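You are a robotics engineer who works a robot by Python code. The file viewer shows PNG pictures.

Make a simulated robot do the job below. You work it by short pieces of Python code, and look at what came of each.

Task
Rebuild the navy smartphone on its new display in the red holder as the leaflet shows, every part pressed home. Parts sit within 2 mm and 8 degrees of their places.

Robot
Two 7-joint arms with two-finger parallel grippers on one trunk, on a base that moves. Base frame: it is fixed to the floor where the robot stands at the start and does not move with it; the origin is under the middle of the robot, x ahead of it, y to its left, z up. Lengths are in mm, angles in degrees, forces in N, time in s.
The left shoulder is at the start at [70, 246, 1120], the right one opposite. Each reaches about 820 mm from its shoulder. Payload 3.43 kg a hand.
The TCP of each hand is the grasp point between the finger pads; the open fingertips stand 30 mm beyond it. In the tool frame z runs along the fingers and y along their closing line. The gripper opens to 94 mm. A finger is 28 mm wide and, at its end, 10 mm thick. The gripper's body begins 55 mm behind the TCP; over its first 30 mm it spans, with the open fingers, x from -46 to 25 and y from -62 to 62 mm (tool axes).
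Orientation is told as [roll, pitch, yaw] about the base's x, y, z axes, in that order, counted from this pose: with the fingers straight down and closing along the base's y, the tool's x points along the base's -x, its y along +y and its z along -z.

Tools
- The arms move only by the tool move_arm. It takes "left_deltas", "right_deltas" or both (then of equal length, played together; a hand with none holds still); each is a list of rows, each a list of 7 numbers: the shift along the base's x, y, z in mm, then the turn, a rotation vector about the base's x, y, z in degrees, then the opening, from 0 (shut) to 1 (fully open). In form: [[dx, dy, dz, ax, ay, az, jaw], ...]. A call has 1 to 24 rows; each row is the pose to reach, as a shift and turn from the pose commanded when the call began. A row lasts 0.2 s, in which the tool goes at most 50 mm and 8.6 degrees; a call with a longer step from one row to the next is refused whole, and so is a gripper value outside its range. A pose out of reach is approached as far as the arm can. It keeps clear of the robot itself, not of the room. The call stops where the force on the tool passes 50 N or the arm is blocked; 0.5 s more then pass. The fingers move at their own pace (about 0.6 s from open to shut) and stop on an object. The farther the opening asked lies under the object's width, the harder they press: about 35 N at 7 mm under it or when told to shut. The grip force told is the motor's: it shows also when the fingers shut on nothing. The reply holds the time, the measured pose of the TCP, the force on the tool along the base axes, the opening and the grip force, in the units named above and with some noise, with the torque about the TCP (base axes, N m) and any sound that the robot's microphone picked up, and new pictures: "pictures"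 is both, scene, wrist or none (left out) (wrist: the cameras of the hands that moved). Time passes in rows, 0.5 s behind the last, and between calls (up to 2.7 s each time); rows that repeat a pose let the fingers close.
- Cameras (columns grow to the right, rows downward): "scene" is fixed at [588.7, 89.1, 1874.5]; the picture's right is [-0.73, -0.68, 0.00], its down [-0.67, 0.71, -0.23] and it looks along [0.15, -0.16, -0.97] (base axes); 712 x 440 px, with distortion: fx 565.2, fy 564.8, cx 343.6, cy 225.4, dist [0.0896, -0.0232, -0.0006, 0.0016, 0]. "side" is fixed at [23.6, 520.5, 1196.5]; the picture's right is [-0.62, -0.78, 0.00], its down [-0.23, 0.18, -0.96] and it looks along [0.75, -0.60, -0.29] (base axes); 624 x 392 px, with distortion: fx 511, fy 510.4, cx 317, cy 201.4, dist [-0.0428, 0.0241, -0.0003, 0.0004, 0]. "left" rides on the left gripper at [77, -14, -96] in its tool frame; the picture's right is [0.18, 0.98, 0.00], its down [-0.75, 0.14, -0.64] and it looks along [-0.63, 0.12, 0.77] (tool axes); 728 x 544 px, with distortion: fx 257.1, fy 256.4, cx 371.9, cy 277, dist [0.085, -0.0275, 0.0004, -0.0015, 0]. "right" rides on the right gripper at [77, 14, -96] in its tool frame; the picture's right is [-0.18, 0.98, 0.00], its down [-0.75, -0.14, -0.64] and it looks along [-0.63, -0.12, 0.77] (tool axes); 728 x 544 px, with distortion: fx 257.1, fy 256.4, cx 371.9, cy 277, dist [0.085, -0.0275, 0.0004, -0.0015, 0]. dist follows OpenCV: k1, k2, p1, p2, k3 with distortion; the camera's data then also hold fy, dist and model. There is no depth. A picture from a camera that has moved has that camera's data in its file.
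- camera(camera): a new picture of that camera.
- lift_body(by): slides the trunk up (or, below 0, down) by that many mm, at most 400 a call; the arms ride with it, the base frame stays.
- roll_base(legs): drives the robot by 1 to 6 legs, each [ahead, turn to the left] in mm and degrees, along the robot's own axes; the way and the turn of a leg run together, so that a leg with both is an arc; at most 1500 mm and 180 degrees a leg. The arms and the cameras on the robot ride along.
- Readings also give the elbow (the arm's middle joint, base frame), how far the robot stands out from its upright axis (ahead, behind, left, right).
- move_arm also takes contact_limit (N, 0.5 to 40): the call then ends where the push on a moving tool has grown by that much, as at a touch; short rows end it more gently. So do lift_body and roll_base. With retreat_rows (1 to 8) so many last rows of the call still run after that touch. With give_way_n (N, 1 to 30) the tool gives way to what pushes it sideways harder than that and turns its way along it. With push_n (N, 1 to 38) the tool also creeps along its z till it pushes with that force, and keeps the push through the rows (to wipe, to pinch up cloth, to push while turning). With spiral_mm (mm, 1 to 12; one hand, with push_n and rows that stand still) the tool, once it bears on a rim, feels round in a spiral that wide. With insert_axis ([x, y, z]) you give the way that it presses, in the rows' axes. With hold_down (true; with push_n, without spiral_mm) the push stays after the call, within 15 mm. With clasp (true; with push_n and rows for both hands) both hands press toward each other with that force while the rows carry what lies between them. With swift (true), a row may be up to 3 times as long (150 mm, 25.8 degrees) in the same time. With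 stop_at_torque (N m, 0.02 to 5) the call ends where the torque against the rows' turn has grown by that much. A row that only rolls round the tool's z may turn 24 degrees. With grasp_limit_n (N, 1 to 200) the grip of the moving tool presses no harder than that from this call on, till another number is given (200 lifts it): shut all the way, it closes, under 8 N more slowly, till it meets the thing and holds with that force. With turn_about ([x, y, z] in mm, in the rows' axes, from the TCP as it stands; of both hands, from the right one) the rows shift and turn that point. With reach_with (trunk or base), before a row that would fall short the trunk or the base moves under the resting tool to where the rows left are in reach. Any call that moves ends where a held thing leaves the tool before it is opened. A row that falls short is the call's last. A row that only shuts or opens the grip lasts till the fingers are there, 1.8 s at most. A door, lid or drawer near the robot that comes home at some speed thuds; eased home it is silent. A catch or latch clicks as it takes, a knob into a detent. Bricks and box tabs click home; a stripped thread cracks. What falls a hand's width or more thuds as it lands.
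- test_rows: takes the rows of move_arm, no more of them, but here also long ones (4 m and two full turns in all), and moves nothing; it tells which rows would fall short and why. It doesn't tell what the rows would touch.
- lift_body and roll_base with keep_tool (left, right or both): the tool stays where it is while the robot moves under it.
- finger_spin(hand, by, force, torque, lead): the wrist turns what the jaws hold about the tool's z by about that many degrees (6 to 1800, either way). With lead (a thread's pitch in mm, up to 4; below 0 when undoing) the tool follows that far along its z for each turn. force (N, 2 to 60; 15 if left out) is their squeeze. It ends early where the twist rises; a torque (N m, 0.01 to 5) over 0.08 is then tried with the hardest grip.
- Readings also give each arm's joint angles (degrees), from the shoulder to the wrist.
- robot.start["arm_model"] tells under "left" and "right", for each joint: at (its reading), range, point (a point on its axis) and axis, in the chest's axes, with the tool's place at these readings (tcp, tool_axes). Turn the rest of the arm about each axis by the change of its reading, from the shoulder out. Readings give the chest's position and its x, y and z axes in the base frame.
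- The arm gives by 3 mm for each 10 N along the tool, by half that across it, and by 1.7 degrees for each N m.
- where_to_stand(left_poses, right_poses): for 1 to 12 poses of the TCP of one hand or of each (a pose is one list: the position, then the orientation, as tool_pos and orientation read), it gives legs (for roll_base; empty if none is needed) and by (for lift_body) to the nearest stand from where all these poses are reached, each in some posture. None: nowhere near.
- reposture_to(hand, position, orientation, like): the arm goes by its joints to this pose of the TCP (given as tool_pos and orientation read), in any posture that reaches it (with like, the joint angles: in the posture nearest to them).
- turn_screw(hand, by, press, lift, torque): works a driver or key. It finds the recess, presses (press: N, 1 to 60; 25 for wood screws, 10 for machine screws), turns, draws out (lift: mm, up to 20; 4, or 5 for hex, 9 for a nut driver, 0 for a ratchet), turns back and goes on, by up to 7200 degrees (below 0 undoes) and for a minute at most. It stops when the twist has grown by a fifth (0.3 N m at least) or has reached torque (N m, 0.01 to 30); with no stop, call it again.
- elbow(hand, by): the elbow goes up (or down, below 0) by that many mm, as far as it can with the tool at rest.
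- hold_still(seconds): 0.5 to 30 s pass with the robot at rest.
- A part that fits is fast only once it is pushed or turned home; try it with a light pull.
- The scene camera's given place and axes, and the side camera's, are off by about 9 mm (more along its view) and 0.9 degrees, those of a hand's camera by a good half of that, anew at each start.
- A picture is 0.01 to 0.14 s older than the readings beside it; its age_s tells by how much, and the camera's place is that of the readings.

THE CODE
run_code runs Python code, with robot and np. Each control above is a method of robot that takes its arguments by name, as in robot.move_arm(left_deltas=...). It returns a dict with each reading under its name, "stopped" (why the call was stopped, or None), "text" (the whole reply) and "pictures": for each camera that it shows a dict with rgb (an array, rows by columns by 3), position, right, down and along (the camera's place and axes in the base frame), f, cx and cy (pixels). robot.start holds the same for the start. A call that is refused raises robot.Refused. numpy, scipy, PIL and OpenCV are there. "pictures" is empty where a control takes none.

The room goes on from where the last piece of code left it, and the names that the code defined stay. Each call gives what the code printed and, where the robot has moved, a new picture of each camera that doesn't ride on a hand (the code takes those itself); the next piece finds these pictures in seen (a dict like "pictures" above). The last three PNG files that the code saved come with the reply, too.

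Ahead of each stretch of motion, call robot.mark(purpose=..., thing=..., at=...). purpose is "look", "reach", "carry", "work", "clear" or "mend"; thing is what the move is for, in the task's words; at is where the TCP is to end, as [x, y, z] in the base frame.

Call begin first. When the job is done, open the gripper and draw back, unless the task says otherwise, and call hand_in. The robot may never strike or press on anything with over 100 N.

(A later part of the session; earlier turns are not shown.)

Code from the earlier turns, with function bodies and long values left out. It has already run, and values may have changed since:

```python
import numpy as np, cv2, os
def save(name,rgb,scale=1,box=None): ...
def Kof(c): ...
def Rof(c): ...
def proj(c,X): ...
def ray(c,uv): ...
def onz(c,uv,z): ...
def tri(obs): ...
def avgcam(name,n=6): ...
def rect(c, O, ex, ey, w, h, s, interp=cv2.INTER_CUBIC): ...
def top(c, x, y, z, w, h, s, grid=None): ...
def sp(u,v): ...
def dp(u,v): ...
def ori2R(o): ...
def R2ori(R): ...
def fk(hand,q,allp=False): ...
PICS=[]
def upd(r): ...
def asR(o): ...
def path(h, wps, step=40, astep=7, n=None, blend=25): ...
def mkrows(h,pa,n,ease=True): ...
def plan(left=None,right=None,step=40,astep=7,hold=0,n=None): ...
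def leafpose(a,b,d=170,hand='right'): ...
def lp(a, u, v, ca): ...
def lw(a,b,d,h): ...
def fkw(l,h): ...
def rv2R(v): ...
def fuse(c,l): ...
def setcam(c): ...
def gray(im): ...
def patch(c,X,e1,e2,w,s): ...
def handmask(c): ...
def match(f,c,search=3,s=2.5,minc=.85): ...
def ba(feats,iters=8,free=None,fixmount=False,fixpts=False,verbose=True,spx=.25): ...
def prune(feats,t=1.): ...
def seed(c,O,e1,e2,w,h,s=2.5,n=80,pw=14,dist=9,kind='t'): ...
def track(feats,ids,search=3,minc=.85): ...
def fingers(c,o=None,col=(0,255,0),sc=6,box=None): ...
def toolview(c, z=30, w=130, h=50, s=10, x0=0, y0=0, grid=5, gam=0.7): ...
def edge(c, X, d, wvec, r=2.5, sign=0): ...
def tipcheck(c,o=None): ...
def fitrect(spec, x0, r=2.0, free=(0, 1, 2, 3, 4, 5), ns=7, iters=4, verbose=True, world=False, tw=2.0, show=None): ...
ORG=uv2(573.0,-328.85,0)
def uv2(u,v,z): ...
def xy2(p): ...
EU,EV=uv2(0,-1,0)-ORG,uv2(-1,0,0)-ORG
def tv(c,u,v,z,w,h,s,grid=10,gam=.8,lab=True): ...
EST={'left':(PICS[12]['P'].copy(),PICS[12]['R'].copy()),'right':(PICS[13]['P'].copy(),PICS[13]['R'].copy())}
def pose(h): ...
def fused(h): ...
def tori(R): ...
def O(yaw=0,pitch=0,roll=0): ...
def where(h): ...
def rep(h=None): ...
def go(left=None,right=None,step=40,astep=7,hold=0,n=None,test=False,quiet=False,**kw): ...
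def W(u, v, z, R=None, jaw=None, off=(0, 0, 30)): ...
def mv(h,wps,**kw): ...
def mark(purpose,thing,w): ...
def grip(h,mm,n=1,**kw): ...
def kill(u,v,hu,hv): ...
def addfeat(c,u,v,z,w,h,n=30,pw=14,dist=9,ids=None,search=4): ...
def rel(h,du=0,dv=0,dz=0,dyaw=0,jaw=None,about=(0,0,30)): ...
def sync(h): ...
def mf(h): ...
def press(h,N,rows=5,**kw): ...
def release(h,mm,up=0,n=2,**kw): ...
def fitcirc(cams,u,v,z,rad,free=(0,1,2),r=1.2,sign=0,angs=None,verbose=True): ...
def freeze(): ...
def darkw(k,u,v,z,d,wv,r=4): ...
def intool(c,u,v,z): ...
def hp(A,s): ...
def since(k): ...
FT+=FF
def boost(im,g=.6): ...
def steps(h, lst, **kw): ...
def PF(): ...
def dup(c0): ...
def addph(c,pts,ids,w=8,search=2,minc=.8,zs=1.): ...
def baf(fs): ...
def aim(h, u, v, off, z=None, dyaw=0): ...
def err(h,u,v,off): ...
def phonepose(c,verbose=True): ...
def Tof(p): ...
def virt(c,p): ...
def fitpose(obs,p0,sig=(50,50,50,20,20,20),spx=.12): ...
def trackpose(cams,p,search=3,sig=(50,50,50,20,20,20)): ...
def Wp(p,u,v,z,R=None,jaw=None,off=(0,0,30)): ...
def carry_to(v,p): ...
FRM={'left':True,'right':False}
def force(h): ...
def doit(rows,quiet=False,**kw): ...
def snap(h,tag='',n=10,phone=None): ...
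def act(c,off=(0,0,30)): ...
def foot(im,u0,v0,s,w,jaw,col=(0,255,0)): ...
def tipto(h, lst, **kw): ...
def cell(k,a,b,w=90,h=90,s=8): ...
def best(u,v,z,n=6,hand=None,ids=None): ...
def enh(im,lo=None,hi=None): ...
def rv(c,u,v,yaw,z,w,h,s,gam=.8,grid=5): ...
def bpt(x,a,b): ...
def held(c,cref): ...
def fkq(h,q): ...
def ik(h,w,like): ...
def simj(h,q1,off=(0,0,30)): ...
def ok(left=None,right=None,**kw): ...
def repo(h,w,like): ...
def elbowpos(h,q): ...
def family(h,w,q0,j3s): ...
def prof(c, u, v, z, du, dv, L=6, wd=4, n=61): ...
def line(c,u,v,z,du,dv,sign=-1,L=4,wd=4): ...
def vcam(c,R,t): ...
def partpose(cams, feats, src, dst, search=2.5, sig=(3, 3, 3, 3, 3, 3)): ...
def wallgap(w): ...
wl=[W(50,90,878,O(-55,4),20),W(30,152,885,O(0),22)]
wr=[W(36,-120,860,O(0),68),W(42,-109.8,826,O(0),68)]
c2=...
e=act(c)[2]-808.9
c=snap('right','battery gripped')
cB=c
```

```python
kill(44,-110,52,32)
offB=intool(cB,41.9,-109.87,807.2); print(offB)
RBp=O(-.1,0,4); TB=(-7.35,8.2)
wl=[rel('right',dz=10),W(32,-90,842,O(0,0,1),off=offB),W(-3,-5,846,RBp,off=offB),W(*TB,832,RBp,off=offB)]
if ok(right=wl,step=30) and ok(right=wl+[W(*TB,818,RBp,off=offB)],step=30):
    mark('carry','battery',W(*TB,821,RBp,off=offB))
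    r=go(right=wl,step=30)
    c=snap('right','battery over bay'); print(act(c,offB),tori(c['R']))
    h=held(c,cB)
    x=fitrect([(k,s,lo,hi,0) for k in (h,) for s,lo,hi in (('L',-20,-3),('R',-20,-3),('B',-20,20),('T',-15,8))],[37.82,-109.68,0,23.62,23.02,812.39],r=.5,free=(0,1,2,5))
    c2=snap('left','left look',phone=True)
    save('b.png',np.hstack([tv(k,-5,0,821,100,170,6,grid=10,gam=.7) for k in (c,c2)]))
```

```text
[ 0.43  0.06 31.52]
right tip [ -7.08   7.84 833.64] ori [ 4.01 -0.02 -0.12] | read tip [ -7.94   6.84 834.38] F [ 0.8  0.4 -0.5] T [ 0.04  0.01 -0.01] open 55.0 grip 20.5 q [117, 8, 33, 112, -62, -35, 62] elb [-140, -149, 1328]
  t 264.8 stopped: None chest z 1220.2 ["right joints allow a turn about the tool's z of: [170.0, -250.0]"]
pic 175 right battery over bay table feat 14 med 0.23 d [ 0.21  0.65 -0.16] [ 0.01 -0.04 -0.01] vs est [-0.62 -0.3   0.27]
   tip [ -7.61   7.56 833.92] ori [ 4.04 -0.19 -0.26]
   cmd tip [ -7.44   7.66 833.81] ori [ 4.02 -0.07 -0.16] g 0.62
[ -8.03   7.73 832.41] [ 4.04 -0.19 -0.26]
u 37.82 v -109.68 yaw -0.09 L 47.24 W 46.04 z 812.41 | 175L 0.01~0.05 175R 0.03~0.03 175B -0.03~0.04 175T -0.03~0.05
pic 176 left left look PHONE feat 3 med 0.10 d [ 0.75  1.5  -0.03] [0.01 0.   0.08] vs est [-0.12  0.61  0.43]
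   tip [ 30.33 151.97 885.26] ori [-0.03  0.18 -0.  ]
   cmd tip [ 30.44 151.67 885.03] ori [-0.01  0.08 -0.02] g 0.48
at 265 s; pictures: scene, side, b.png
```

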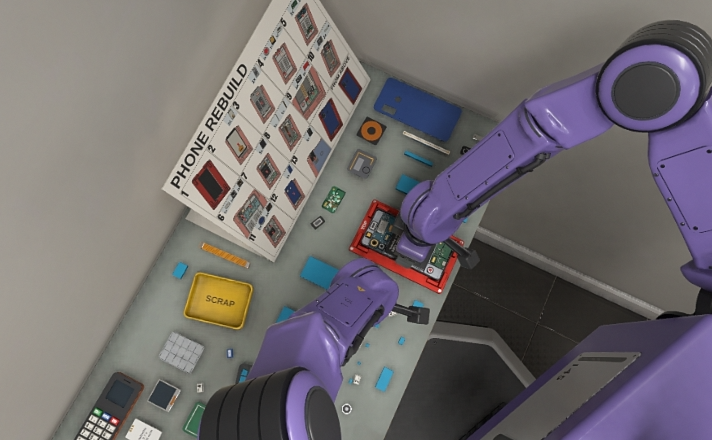

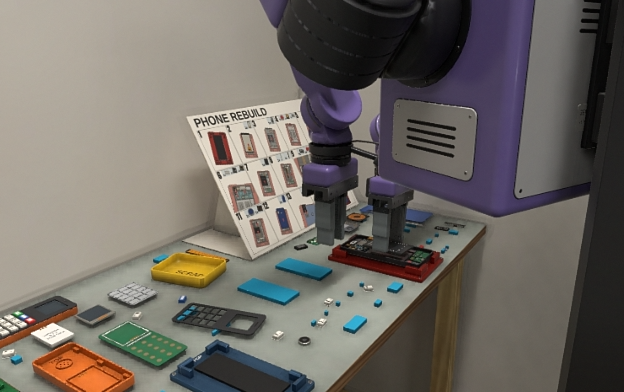

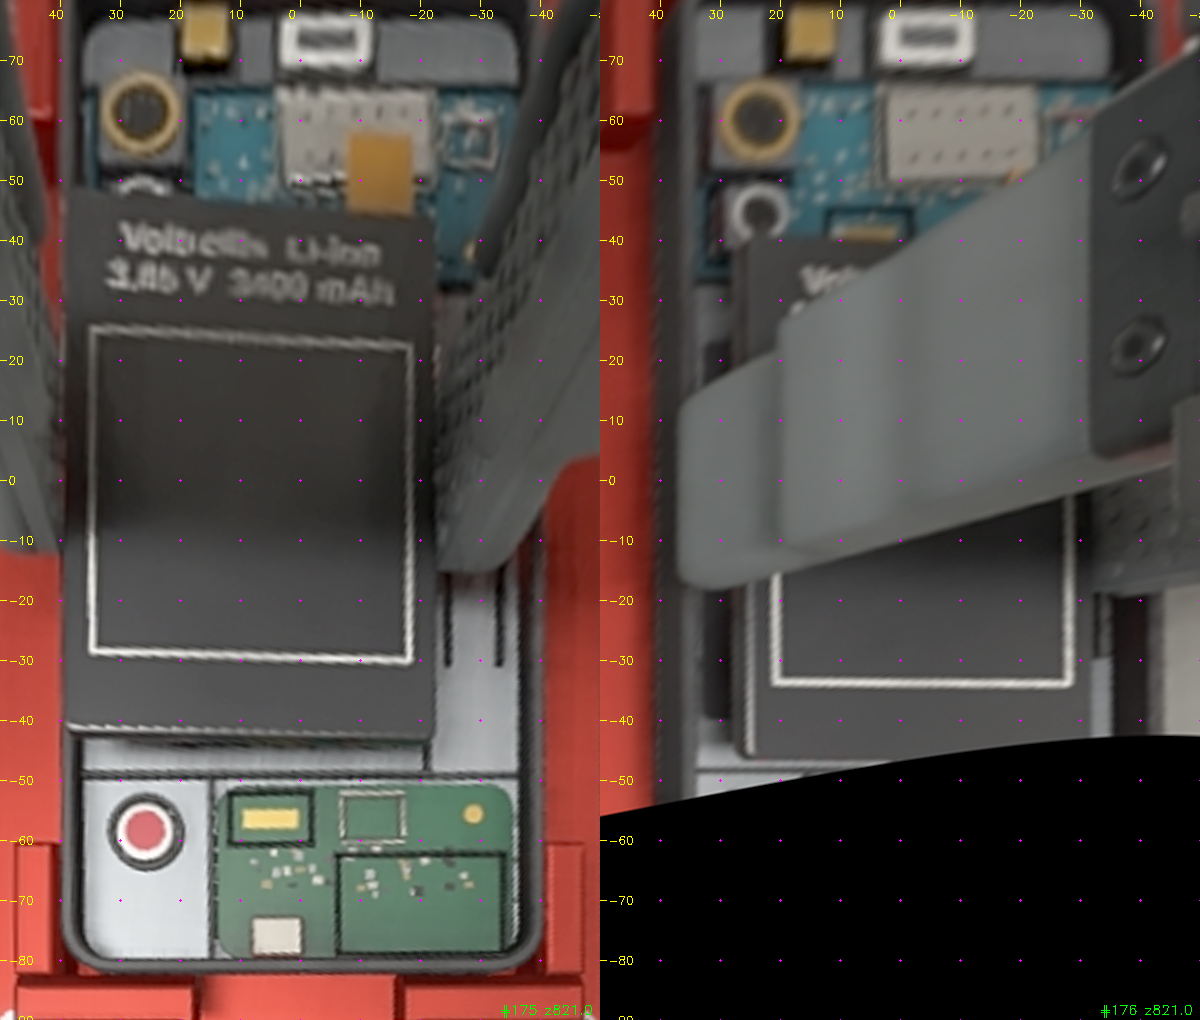

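```python
cand=[]
for c_ in PICS:
    if c_.get('phone') and c_['hand'] in('left','right'):
        px=proj(c_,uv2(-55,0,820))[0]
        if 8<px[0]<720 and 8<px[1]<300: cand.append((c_['id'],c_['hand'][0],px.round().astype(int).tolist(),c_['tag']))
print(cand)
print([(xy2(f['X']).round(1).tolist(),f['ref'],len(f['obs'])) for f in PF() if not f.get('dead')])
for k in (175,): print(line(k,-49,28,820,1,0),line(k,-49,-28,820,1,0),line(k,-70,14.9,820,0,1),line(k,-46.5,-21,820,0,1,wd=2),line(k,-25,-24.6,820,0,1),line(k,-25,-33.3,820,0,1))
```

```text
[(38, 'r', [376, 201], 'motor just over ring'), (39, 'r', [375, 204], 'motor down'), (40, 'r', [375, 204], 'motor pressed'), (41, 'r', [377, 205], 'motor released'), (42, 'r', [376, 206], 'motor pressed 2'), (43, 'r', [376, 204], 'motor after press'), (44, 'r', [374, 205], 'motor regrip'), (45, 'r', [375, 205], 'motor pull'), (47, 'r', [649, 9], 'waiting'), (65, 'r', [649, 10], 'front camera check'), (74, 'r', [649, 11], 'front camera tipped'), (117, 'l', [365, 225], 'sub over bay'), (126, 'l', [191, 187], 'main board over bay'), (127, 'l', [179, 192], 'main board at rim'), (128, 'l', [173, 195], 'main board low'), (129, 'l', [172, 195], 'main board released'), (130, 'l', [183, 210], 'main board pressed'), (131, 'l', [205, 190], 'after main board'), (136, 'l', [158, 157], 'can over fence'), (138, 'l', [147, 175], 'can low'), (139, 'r', [650, 8], 'side look'), (140, 'l', [147, 175], 'can released'), (142, 'l', [146, 171], 'can squared'), (144, 'l', [147, 174], 'can centred'), (146, 'l', [148, 173], 'can released 2'), (148, 'l', [162, 195], 'can pressed'), (149, 'l', [186, 177], 'after can'), (153, 'l', [213, 238], 'silver over socket'), (154, 'l', [206, 245], 'silver low'), (155, 'l', [204, 245], 'silver pressed'), (156, 'l', [217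, 230], 'after silver'), (161, 'l', [192, 259], 'gold over socket'), (163, 'l', [182, 264], 'gold low'), (165, 'l', [183, 264], 'gold centred'), (166, 'l', [182, 264], 'gold released'), (168, 'l', [181, 268], 'gold pressed'), (169, 'l', [202, 255], 'after gold')]
[([-38.7, 30.5, 819.1], 30, 35), ([-38.6, 13.0, 818.6], 30, 43), ([-38.6, 2.5, 819.0], 30, 38), ([-38.6, -15.4, 819.1], 30, 27), ([22.7, 30.4, 819.0], 30, 41), ([22.6, 12.9, 818.8], 30, 63), ([22.5, 2.6, 819.0], 30, 57), ([22.5, -15.0, 819.0], 30, 50), ([-4.9, -2.8, 818.7], 30, 83), ([-4.9, -10.0, 818.8], 30, 83), ([7.9, -10.9, 818.8], 30, 62), ([-21.0, -11.0, 818.7], 30, 59), ([-5.0, 25.0, 818.9], 30, 83), ([-5.0, 18.1, 818.8], 30, 83), ([8.0, 17.0, 818.8], 30, 81), ([-20.9, 16.9, 818.8], 30, 61), ([-32.9, -3.0, 818.8], 30, 2), ([-33.0, 25.0, 818.9], 30, 1), ([13.0, -3.0, 818.9], 30, 1), ([13.0, 25.0, 818.9], 30, 1), ([45.4, 0.1, 819.0], 30, 7), ([45.5, -20.0, 818.9], 30, 1), ([57.7, 0.1, 818.8], 30, 6), ([57.9, -19.9, 818.7], 30, 15), ([72.9, 15.3, 819.3], 47, 3), ([73.2, -8.0, 819.3], 47, 5), ([73.2, -0.1, 819.3], 47, 5), ([67.0, 21.9, 819.9], 47, 5), ([67.4, -12.6, 819.3], 47, 8), ([33.5, -21.0, 819.9], 47, 51), ([-48.3, -20.8, 819.8], 47, 22), ([58.0, 0.0, 818.9], 47, 4), ([45.5, -0.0, 819.0], 47, 5), ([58.0, -20.0, 818.8], 47, 10), ([45.5, -20.0, 818.8], 47, 25), ([14.0, -28.0, 820.5], 47, 1), ([-28.9, -27.5, 819.7], 47, 37), ([57.1, -9.8, 820.6], 131, 3), ([52.4, -4.0, 820.7], 131, 4), ([61.6, -14.3, 820.6], 131, 1), ([52.4, -14.5, 820.7], 131, 3), ([61.6, -4.0, 820.6], 131, 1), ([40.7, 4.7, 820.6], 131, 1), ([40.7, -11.0, 820.6], 131, 1), ([39.9, 28.7, 820.7], 131, 12), ([37.3, 17.0, 820.7], 131, 20), ([44.2, 17.0, 820.7], 131, 20), ([63.0, 12.0, 820.5], 131, 15), ([60.0, 28.3, 820.2], 131, 11), ([51.4,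 24.9, 820.5], 131, 17), ([39.2, -29.0, 820.6], 131, 1), ([54.3, 8.9, 820.7], 131, 11), ([49.9, 7.0, 820.7], 131, 7)]
(-49.04, 28.0) (-49.01, -28.0) (-70.0, 14.53) (-46.5, -21.28) (-25.0, -24.88) (-25.0, -33.61)
at 265 s; pictures: none, as the robot has not moved
```

```python
for k in (43,41,38): print(k,line(k,-48.3,-28,820,1,0),line(k,-48.3,5,820,1,0),line(k,-70,15,820,0,1),line(k,-43,-21,820,0,1,wd=2),line(k,-25,-24.6,820,0,1),line(k,-25,-33.3,820,0,1))
pts=[(-48.3,15.1,820.3),(-48.3,-20.8,820.3),(-48.3,-35,821),(-48.3,35,821),(-29.5,-24.5,820.5),(-29.5,-33.2,820.5),(-78,34.5,824),(-78,-34.5,824),(-78.5,15.1,822),(-62.5,25.8,820.5),(-57.7,31,820.5),(-53,25.8,820.5)]
nf=addph(PICS[43],pts,[38,39,40,41,42,44,45,126,127,131,149,156,169],w=8,zs=1.5)
FT[:]=[f for f in FT if not any(f is n for n in nf) or len(f['obs'])>=3]
d=dup(175); print(act(d,offB),tori(d['R']))
print(line(d,-48.3,28,820,1,0),line(d,-48.3,-28,820,1,0),line(d,-70,15,820,0,1),line(d,-46,-21,820,0,1,wd=2),line(d,-25,-24.6,820,0,1),line(d,-25,-33.3,820,0,1))
save('a.png',tv(PICS[43],-50,0,820,100,70,10,grid=5))
```

```text
43 (-48.1, -28.0) (-48.11, 5.0) (-70.0, 13.06) (-43.0, -21.2) (-25.0, -24.52) (-25.0, -33.14)
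41 (-48.12, -28.0) (-48.1, 5.0) (-70.0, 13.02) (-43.0, -21.25) (-25.0, -24.57) (-25.0, -33.15)
38 (-48.26, -28.0) (-48.17, 5.0) (-70.0, 13.07) (-43.0, -21.11) (-25.0, -24.52) (-25.0, -33.22)
added [([-48.3, 15.1, 820.3], 1), ([-48.3, -20.7, 819.8], 10), ([-48.4, -35.0, 820.9], 8), ([-48.3, 35.0, 821.0], 1), ([-29.5, -24.5, 820.5], 1), ([-29.5, -33.2, 820.5], 1), ([-78.0, 34.5, 824.0], 1), ([-78.3, -34.4, 823.5], 8), ([-78.5, 15.1, 822.0], 1), ([-62.5, 25.8, 820.5], 1), ([-57.7, 31.0, 820.5], 1), ([-53.0, 25.8, 820.5], 1)]
dup 177 of 175 feat 2 d [0. 0. 0.] [0. 0. 0.]
[ -8.03   7.73 832.41] [ 4.04 -0.19 -0.26]
(-49.07, 28.0) (-49.08, -28.0) (-70.0, 14.53) (-46.0, -21.28) (-25.0, -24.88) (-25.0, -33.61)
at 265 s; pictures: a.png
```

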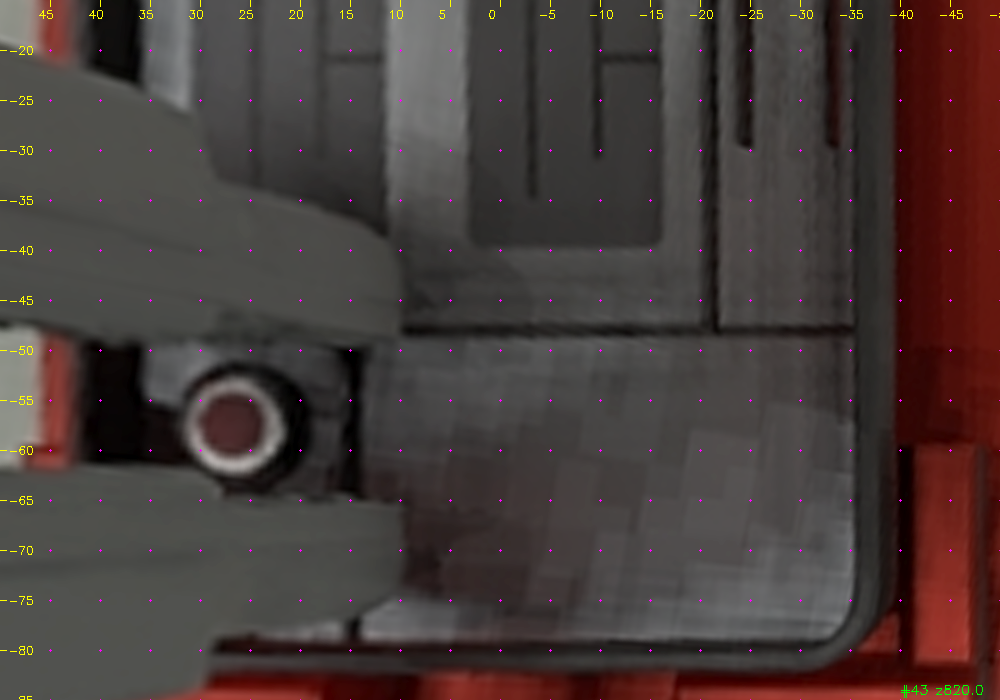

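```python
def shiftpic(c0,du,dv,dz=0):
    c=dict(c0); c['id']=len(PICS); c['p0']=c0['P']+uv2(du,dv,dz)-ORG; c['R0']=c0['R'].copy(); c['d']=np.zeros(6); c['phone']=True; setcam(c); PICS.append(c); return c
d=shiftpic(PICS[175],.9,.35)
print(line(d,-48.3,28,820,1,0),line(d,-70,15,820,0,1),act(d,offB))
def seedph(c,pts,w=8):
    new=[]
    for u,v,z in pts:
        X=uv2(u,v,z); f=dict(X=X,X0=X.copy(),e=(EU,EV),w=w,ref=c['id'],obs={c['id']:proj(c,X)[0],-1-c['id']:None},kind='f',xs=[5,5,1]); f['obs'].pop(-1-c['id']); new.append(f)
    return new
nf=seedph(d,[(-49.5,15,820.5),(-49.5,-21,820.5),(-49,-35,821),(-49,35,821),(-29.5,-25,821),(-29.5,-33,821),(-78,34.5,825),(-78,-34.5,825),(-78.5,15,823),(-62.5,25.8,821),(-57.7,31,821),(-57.7,20.5,821),(57,26,825.8),(73,-4,821.8),(73,15.5,823),(57,-28.5,821.5),(78,-33,823)])
d2=shiftpic(PICS[175],.9,.35)
for f in nf: f['obs'][d2['id']]=f['obs'][d['id']].copy()
FT.extend(nf)
EST['right']=(EST['right'][0]+uv2(.9,.35,0)-ORG,EST['right'][1]); FRM['right']=True
r=mv('right',[W(*TB,826,RBp,off=offB),W(*TB,820.3,RBp,off=offB)],n=7,contact_limit=2.5)
c=snap('right','battery low'); print(act(c,offB),act(c),tori(c['R']))
print(line(c,-48.3,28,820,1,0),line(c,-48.3,-28,820,1,0),line(c,-70,15,820,0,1),line(c,-25,-33.3,820,0,1))
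save('b.png',tv(c,-10,0,822,100,140,8,grid=10,gam=.7))
```

```text
(-48.13, 28.0) (-70.0, 14.87) [ -7.13   8.08 832.41]
right tip [ -7.68   7.62 823.99] ori [ 4.09 -0.13 -0.19] | read tip [ -7.66   7.63 823.99] F [ 0.4 -1.1  0.9] T [0.03 0.01 0.01] open 55.0 grip 20.3 q [115, 7, 32, 111, -63, -34, 62] elb [-134, -149, 1322]
  t 266.8 stopped: stopped in row 7 (right hand): the force on the tool changed by as much as was asked; the commanded pose now lies on the row's line, as far along as the tool got chest z 1220.1 ["right joints allow a turn about the tool's z of: [170.0, -240.0]", "stopped in row 7 (right hand): the force on the tool changed by as much as was asked; the commanded pose now lies on the row's line, as far along as the tool got"]
pic 180 right battery low PHONE feat 9 med 0.27 d [ 1.02  0.62 -0.1 ] [-0.01  0.01 -0.03] vs est [ 0.96  0.83 -0.36]
   tip [ -6.71   8.44 823.63] ori [ 4.08 -0.15 -0.23]
   cmd tip [ -6.82   8.36 823.66] ori [ 4.09 -0.14 -0.2 ] g 0.90
[ -7.13   8.62 822.12] [ -6.71   8.44 823.63] [ 4.08 -0.15 -0.23]
(-48.23, 28.0) (-48.13, -28.0) (-70.0, 14.97) (-25.0, -33.33)
at 267 s; pictures: scene, side, b.png
```

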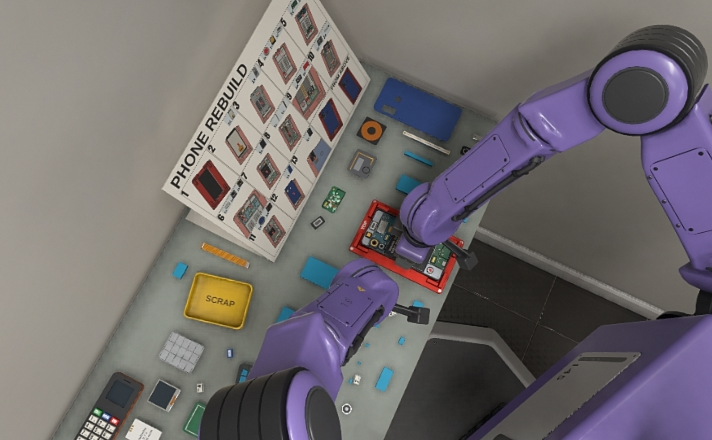

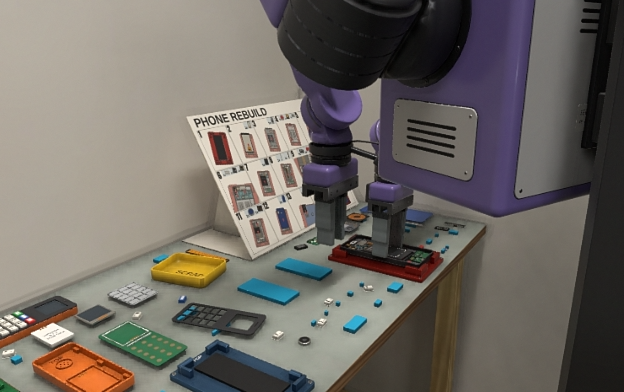

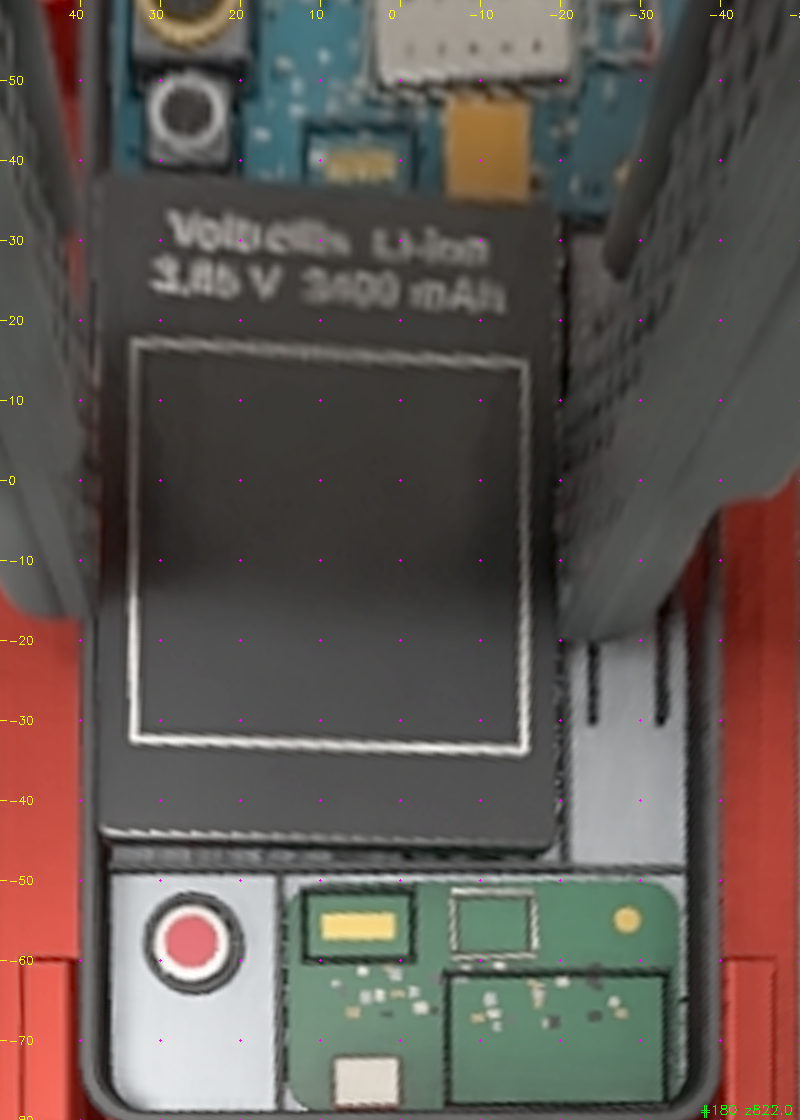

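```python
r=steps('right',[(-.15,-.3,.25,0),(-.15,-.3,.25,59),(-.15,-.3,.25,59),(-.15,-.3,.25,59)])
c=snap('right','battery released'); print(act(c))
c2=snap('left','left look',phone=True)
x=fitrect([(k,s,lo,hi,0) for k in (c,) for s,lo,hi in (('L',-20,-3),('R',-20,-3),('B',-20,20),('T',-15,8))],[-11.2,8.3,0,23.62,23.02,824.4],r=.6,free=(0,1,2,5))
save('b.png',np.hstack([tv(k,-2,0,824,90,120,8,grid=10,gam=.7) for k in (c,c2)]))
```

```text
right tip [ -6.98   7.94 823.95] ori [ 4.1  -0.15 -0.21] | read tip [ -7.1    6.71 824.34] F [-0.4  0.7  0.4] T [-0.01  0.01  0.02] open 59.1 grip 0.1 q [115, 7, 32, 111, -63, -34, 62] elb [-132, -149, 1321]
  t 267.7 stopped: None chest z 1220.2 ["right joints allow a turn about the tool's z of: [170.0, -240.0]"]
pic 181 right battery released PHONE feat 9 med 0.42 d [ 0.33  0.14 -0.33] [-0.02 -0.   -0.01] vs est [ 0.46 -0.87 -0.36]
   tip [ -6.5    7.09 823.59] ori [ 4.13 -0.17 -0.25]
   cmd tip [ -6.75   7.53 823.78] ori [ 4.11 -0.15 -0.22] g 0.48
[ -6.5    7.09 823.59]
pic 182 left left look PHONE feat 4 med 0.21 d [ 0.94  0.71 -0.18] [ 0.02 -0.01 -0.08] vs est [ 0.05 -0.45  0.08]
   tip [ 30.45 151.22 885.11] ori [-0.02  0.17 -0.15]
   cmd tip [ 30.44 151.52 885.06] ori [-0.01  0.11 -0.06] g 0.32
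u -11.14 v 8.23 yaw -0.41 L 47.24 W 46.04 z 824.45 | 181L 0.04~0.04 181R 0.05~0.03 181B -0.03~0.04 181T -0.01~0.05
at 268 s; pictures: scene, side, b.png
```

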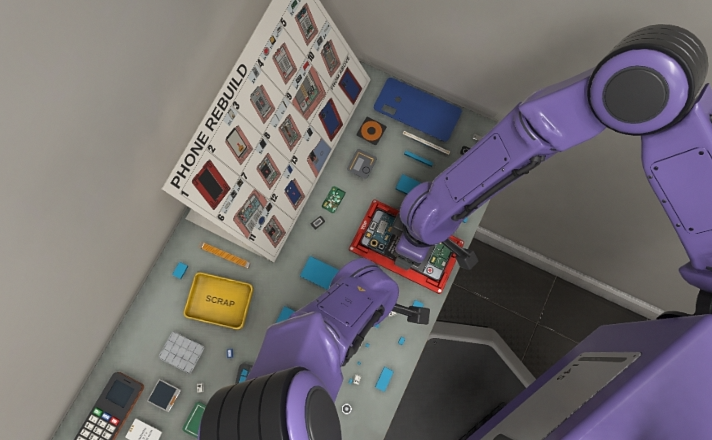

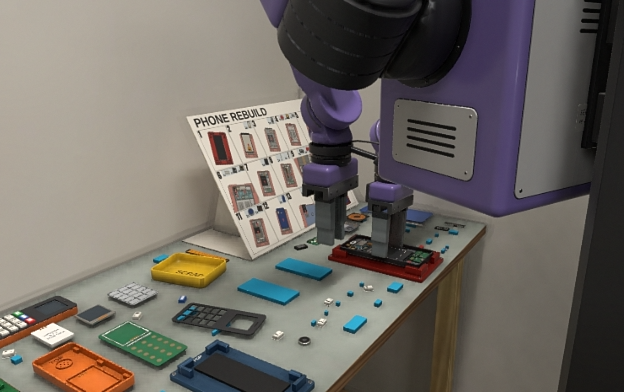

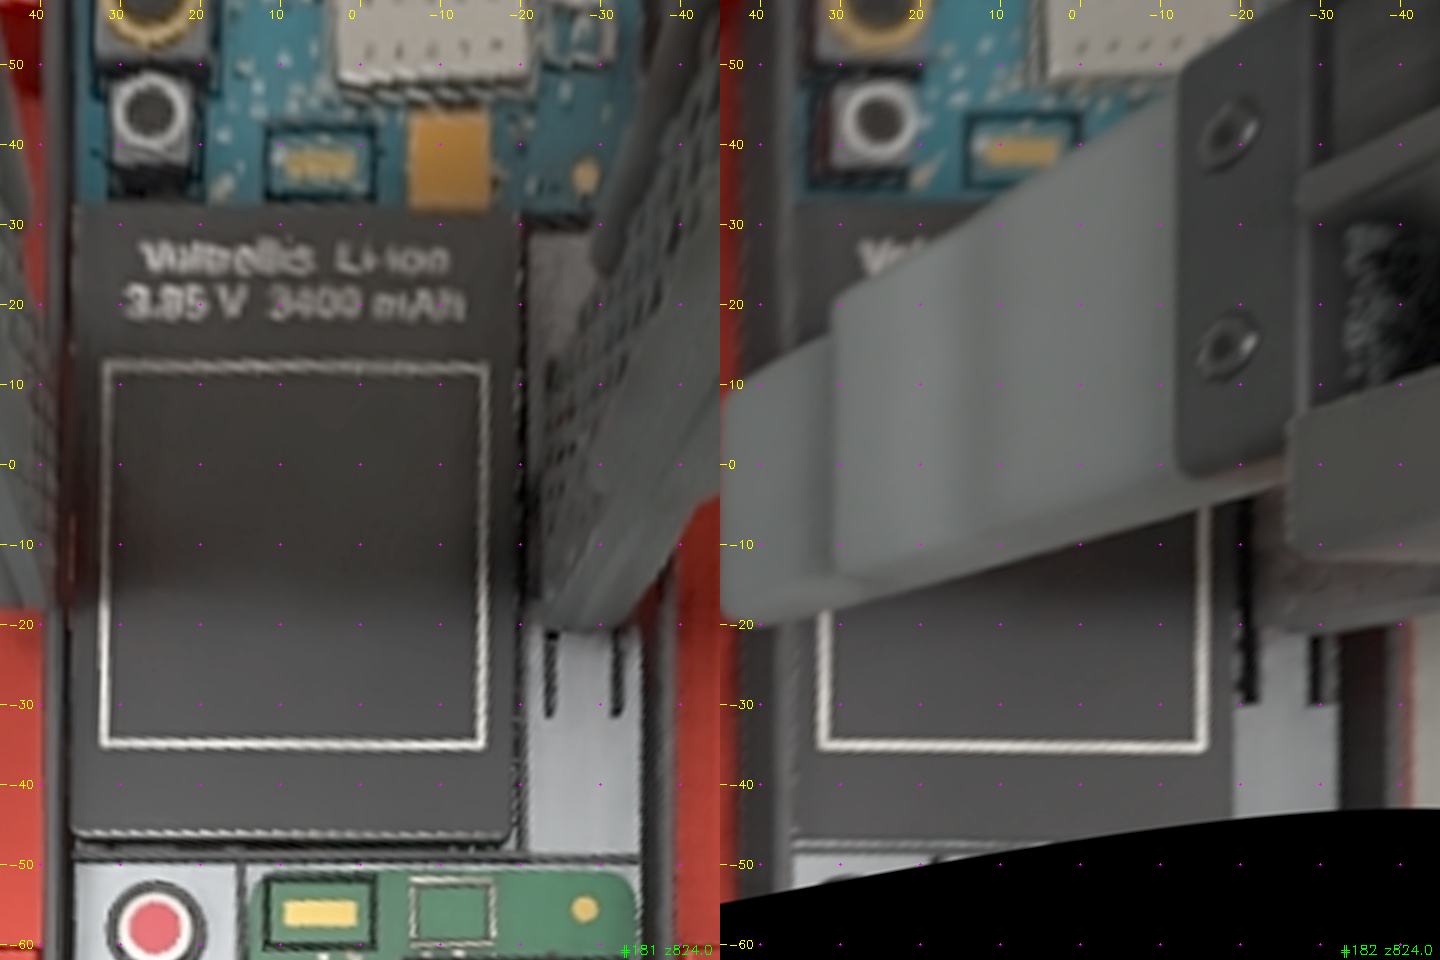

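```python
R0=O(0); b=(-5,7)
mark('work','battery',W(*b,818,R0))
r=mv('right',[rel('right',dz=5,jaw=59),W(*b,831,R0,25),W(*b,828,R0,0)],n=5)
r=tipto('right',[(*b,824,0),(*b,821,0),(*b,818,0),(*b,818,0),(*b,818,0)]); print(mf('right'))
c=snap('right','battery pressed'); print(act(c))
x=fitrect([(k,s,lo,hi,0) for k in (c,) for s,lo,hi in (('L',-20,15),('R',-20,-3),('B',-20,20))],[-11.2,8.3,0,23.62,23.02,824.4],r=.6,free=(0,1,2,5))
```

```text
right tip [ -5.04   6.95 828.09] ori [-0.02  0.02  0.02] | read tip [ -5.56   6.09 829.64] F [ 0.6  0.2 -0.3] T [-0.02  0.01  0.01] open 24.3 grip 0.0 q [118, 3, 32, 111, -62, -36, 65] elb [-128, -130, 1332]
  t 269.3 stopped: None chest z 1220.2 ["right joints allow a turn about the tool's z of: [130.0, -250.0]"]
right tip [ -5.08   7.04 818.  ] ori [-0.02  0.02  0.02] | read tip [ -6.66   7.5  822.26] F [-1.8 -0.4 11. ] T [-0.02 -0.02  0.04] open 0.4 grip 0.1 q [116, 2, 31, 110, -63, -35, 66] elb [-126, -123, 1328]
  t 270.5 stopped: None chest z 1220.2 ["right joints allow a turn about the tool's z of: [130.0, -250.0]", 'heard: snap']
[-0.85 -0.35  9.48]
pic 183 right battery pressed PHONE feat 8 med 0.36 d [ 1.18 -0.3   0.23] [-0.01  0.02  0.2 ] vs est [-0.19  0.17  4.14]
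   tip [ -5.28   7.11 822.14] ori [-0.21  0.04  0.31]
   cmd tip [ -5.07   7.06 817.98] ori [-0.02  0.02  0.02] g 0.09
[ -5.28   7.11 822.14]
u -11.31 v 8.18 yaw 0.66 L 47.24 W 46.04 z 823.58 | 183L 0.00~0.07 183R -0.02~0.03 183B 0.01~0.04
at 271 s; pictures: scene, side
```

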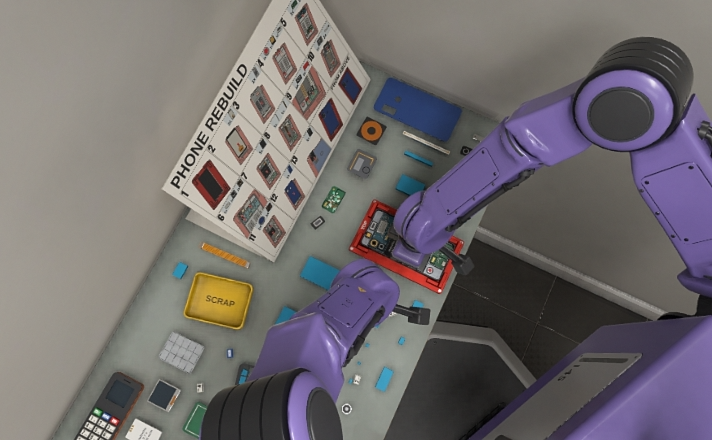

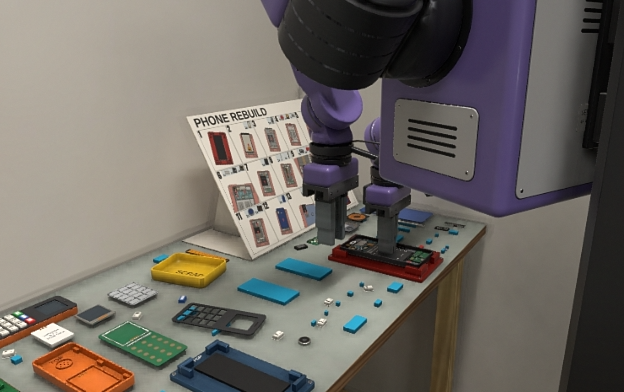

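```python
mark('clear','battery',W(-5,7,850,R0))
r=tipto('right',[(-5.1,7,824,0),(-5.1,7,834,4),(-5.1,7,850,16)])
c=snap('right','after battery'); cAB=c
save('c.png',tv(c,0,0,821.5,90,180,6,grid=10,gam=.7))
b1=best(52,-202,808,12,hand='right'); print(b1)
save('a.png',np.hstack([tv(PICS[k],52,-202,808.7,30,120,9,grid=5) for k in (170,171,174,14)]))
px=proj(PICS[174],uv2(52,-202,808))[0].astype(int)
save('b.png',PICS[174]['rgb'],5,(px[0]-110,px[1]-110,px[0]+110,px[1]+90))
```

```text
right tip [ -5.21   6.99 850.03] ori [-0.03  0.02  0.04] | read tip [ -6.89   6.92 850.54] F [ 0.5 -0.4  0.5] T [ 0.05  0.   -0.02] open 16.4 grip 0.1 q [120, 5, 33, 113, -60, -38, 65] elb [-140, -132, 1346]
  t 271.6 stopped: None chest z 1220.4 ["right joints allow a turn about the tool's z of: [130.0, -250.0]"]
pic 184 right after battery PHONE feat 9 med 0.15 d [ 0.59  0.14 -0.16] [-0.01 -0.    0.16] vs est [-0.7  -0.19  0.02]
   tip [ -5.93   6.76 850.05] ori [-0.12  0.05  0.31]
   cmd tip [ -5.48   6.91 850.04] ori [-0.06  0.03  0.12] g 0.37
[(184, 33, 'right', [245, 189], 'above motor'), (188, 35, 'right', [142, 222], 'touch table'), (189, 36, 'right', [144, 220], 'motor gripped'), (192, 173, 'right', [250, 270], 'around battery'), (192, 174, 'right', [250, 270], 'battery gripped'), (203, 34, 'right', [167, 204], 'above motor'), (204, 171, 'right', [258, 255], 'over battery'), (244, 109, 'right', [331, 235], 'wait1'), (244, 132, 'right', [330, 235], 'side look'), (244, 137, 'right', [330, 235], 'side look'), (244, 139, 'right', [330, 235], 'side look'), (244, 141, 'right', [330, 235], 'side look')]
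at 272 s; pictures: scene, side, c.png, a.png, b.png
```

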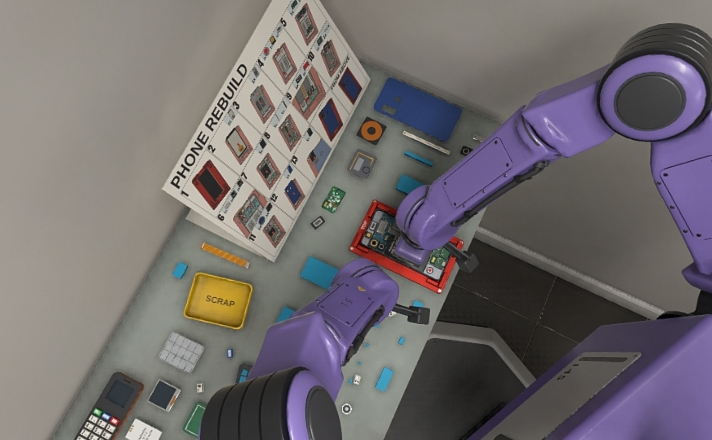

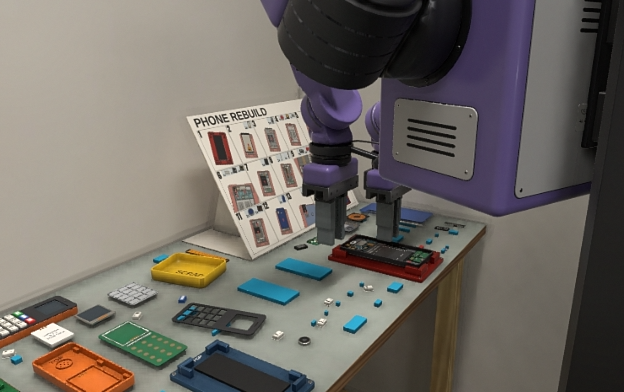

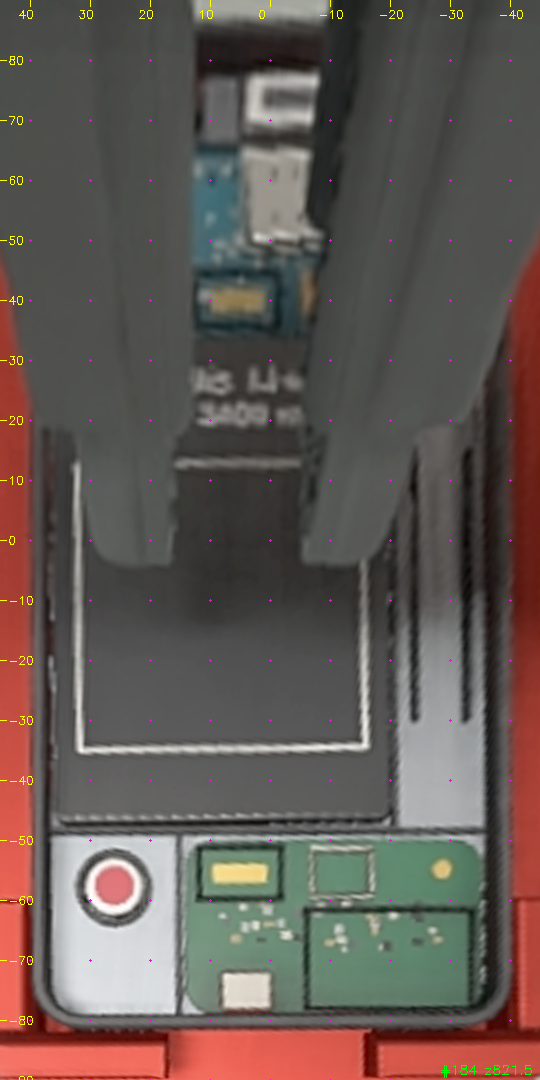

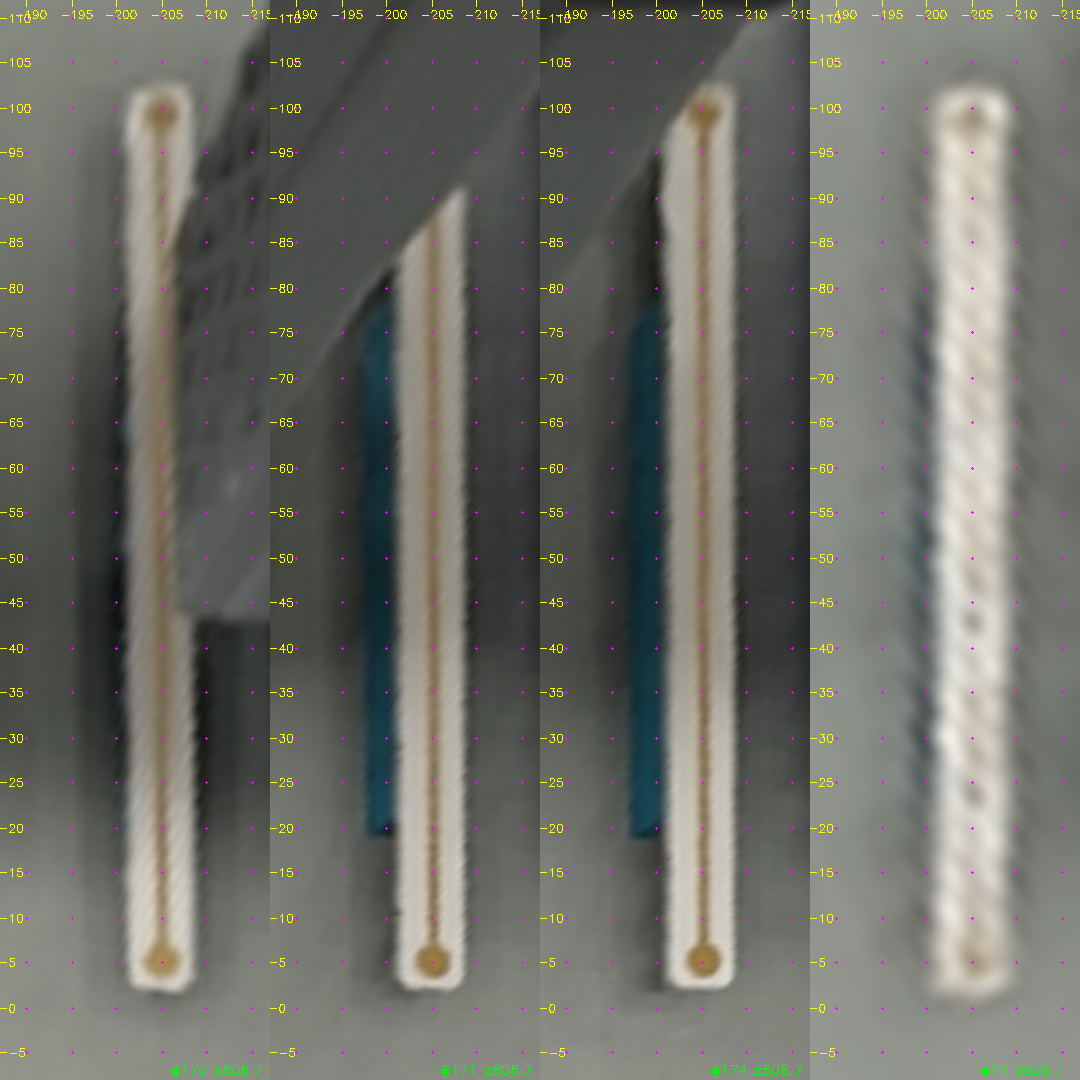

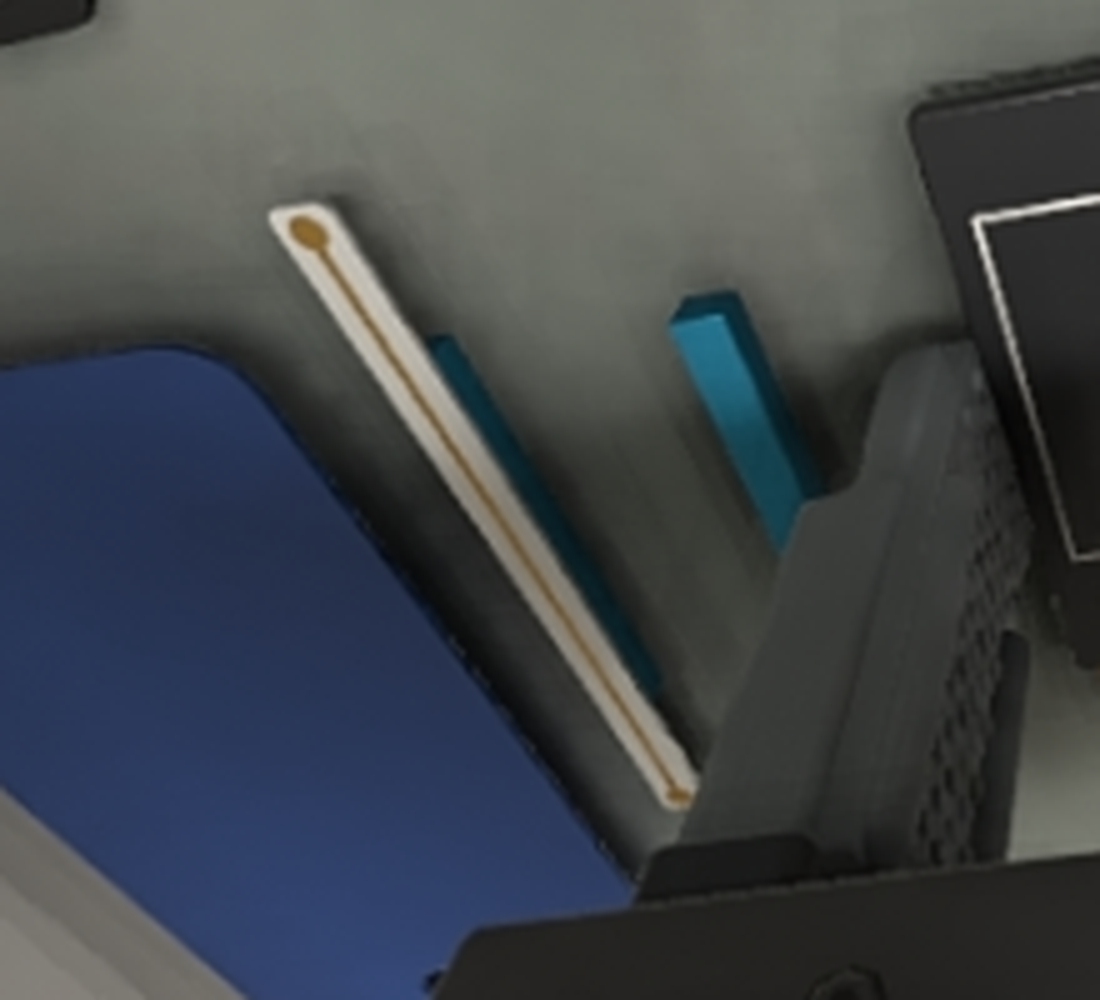

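```python
save('a.png',np.hstack([tv(PICS[k],290,180,802,110,170,5,grid=10) for k in (107,108,14)]))
save('b.png',tv(PICS[170],52,-215,808.7,50,120,8,grid=5,gam=.6))
px=proj(PICS[108],uv2(300,167,802))[0].astype(int)
save('c.png',PICS[108]['rgb'],5,(0,0,200,230))
```

```text
at 272 s; pictures: a.png, b.png, c.png
```

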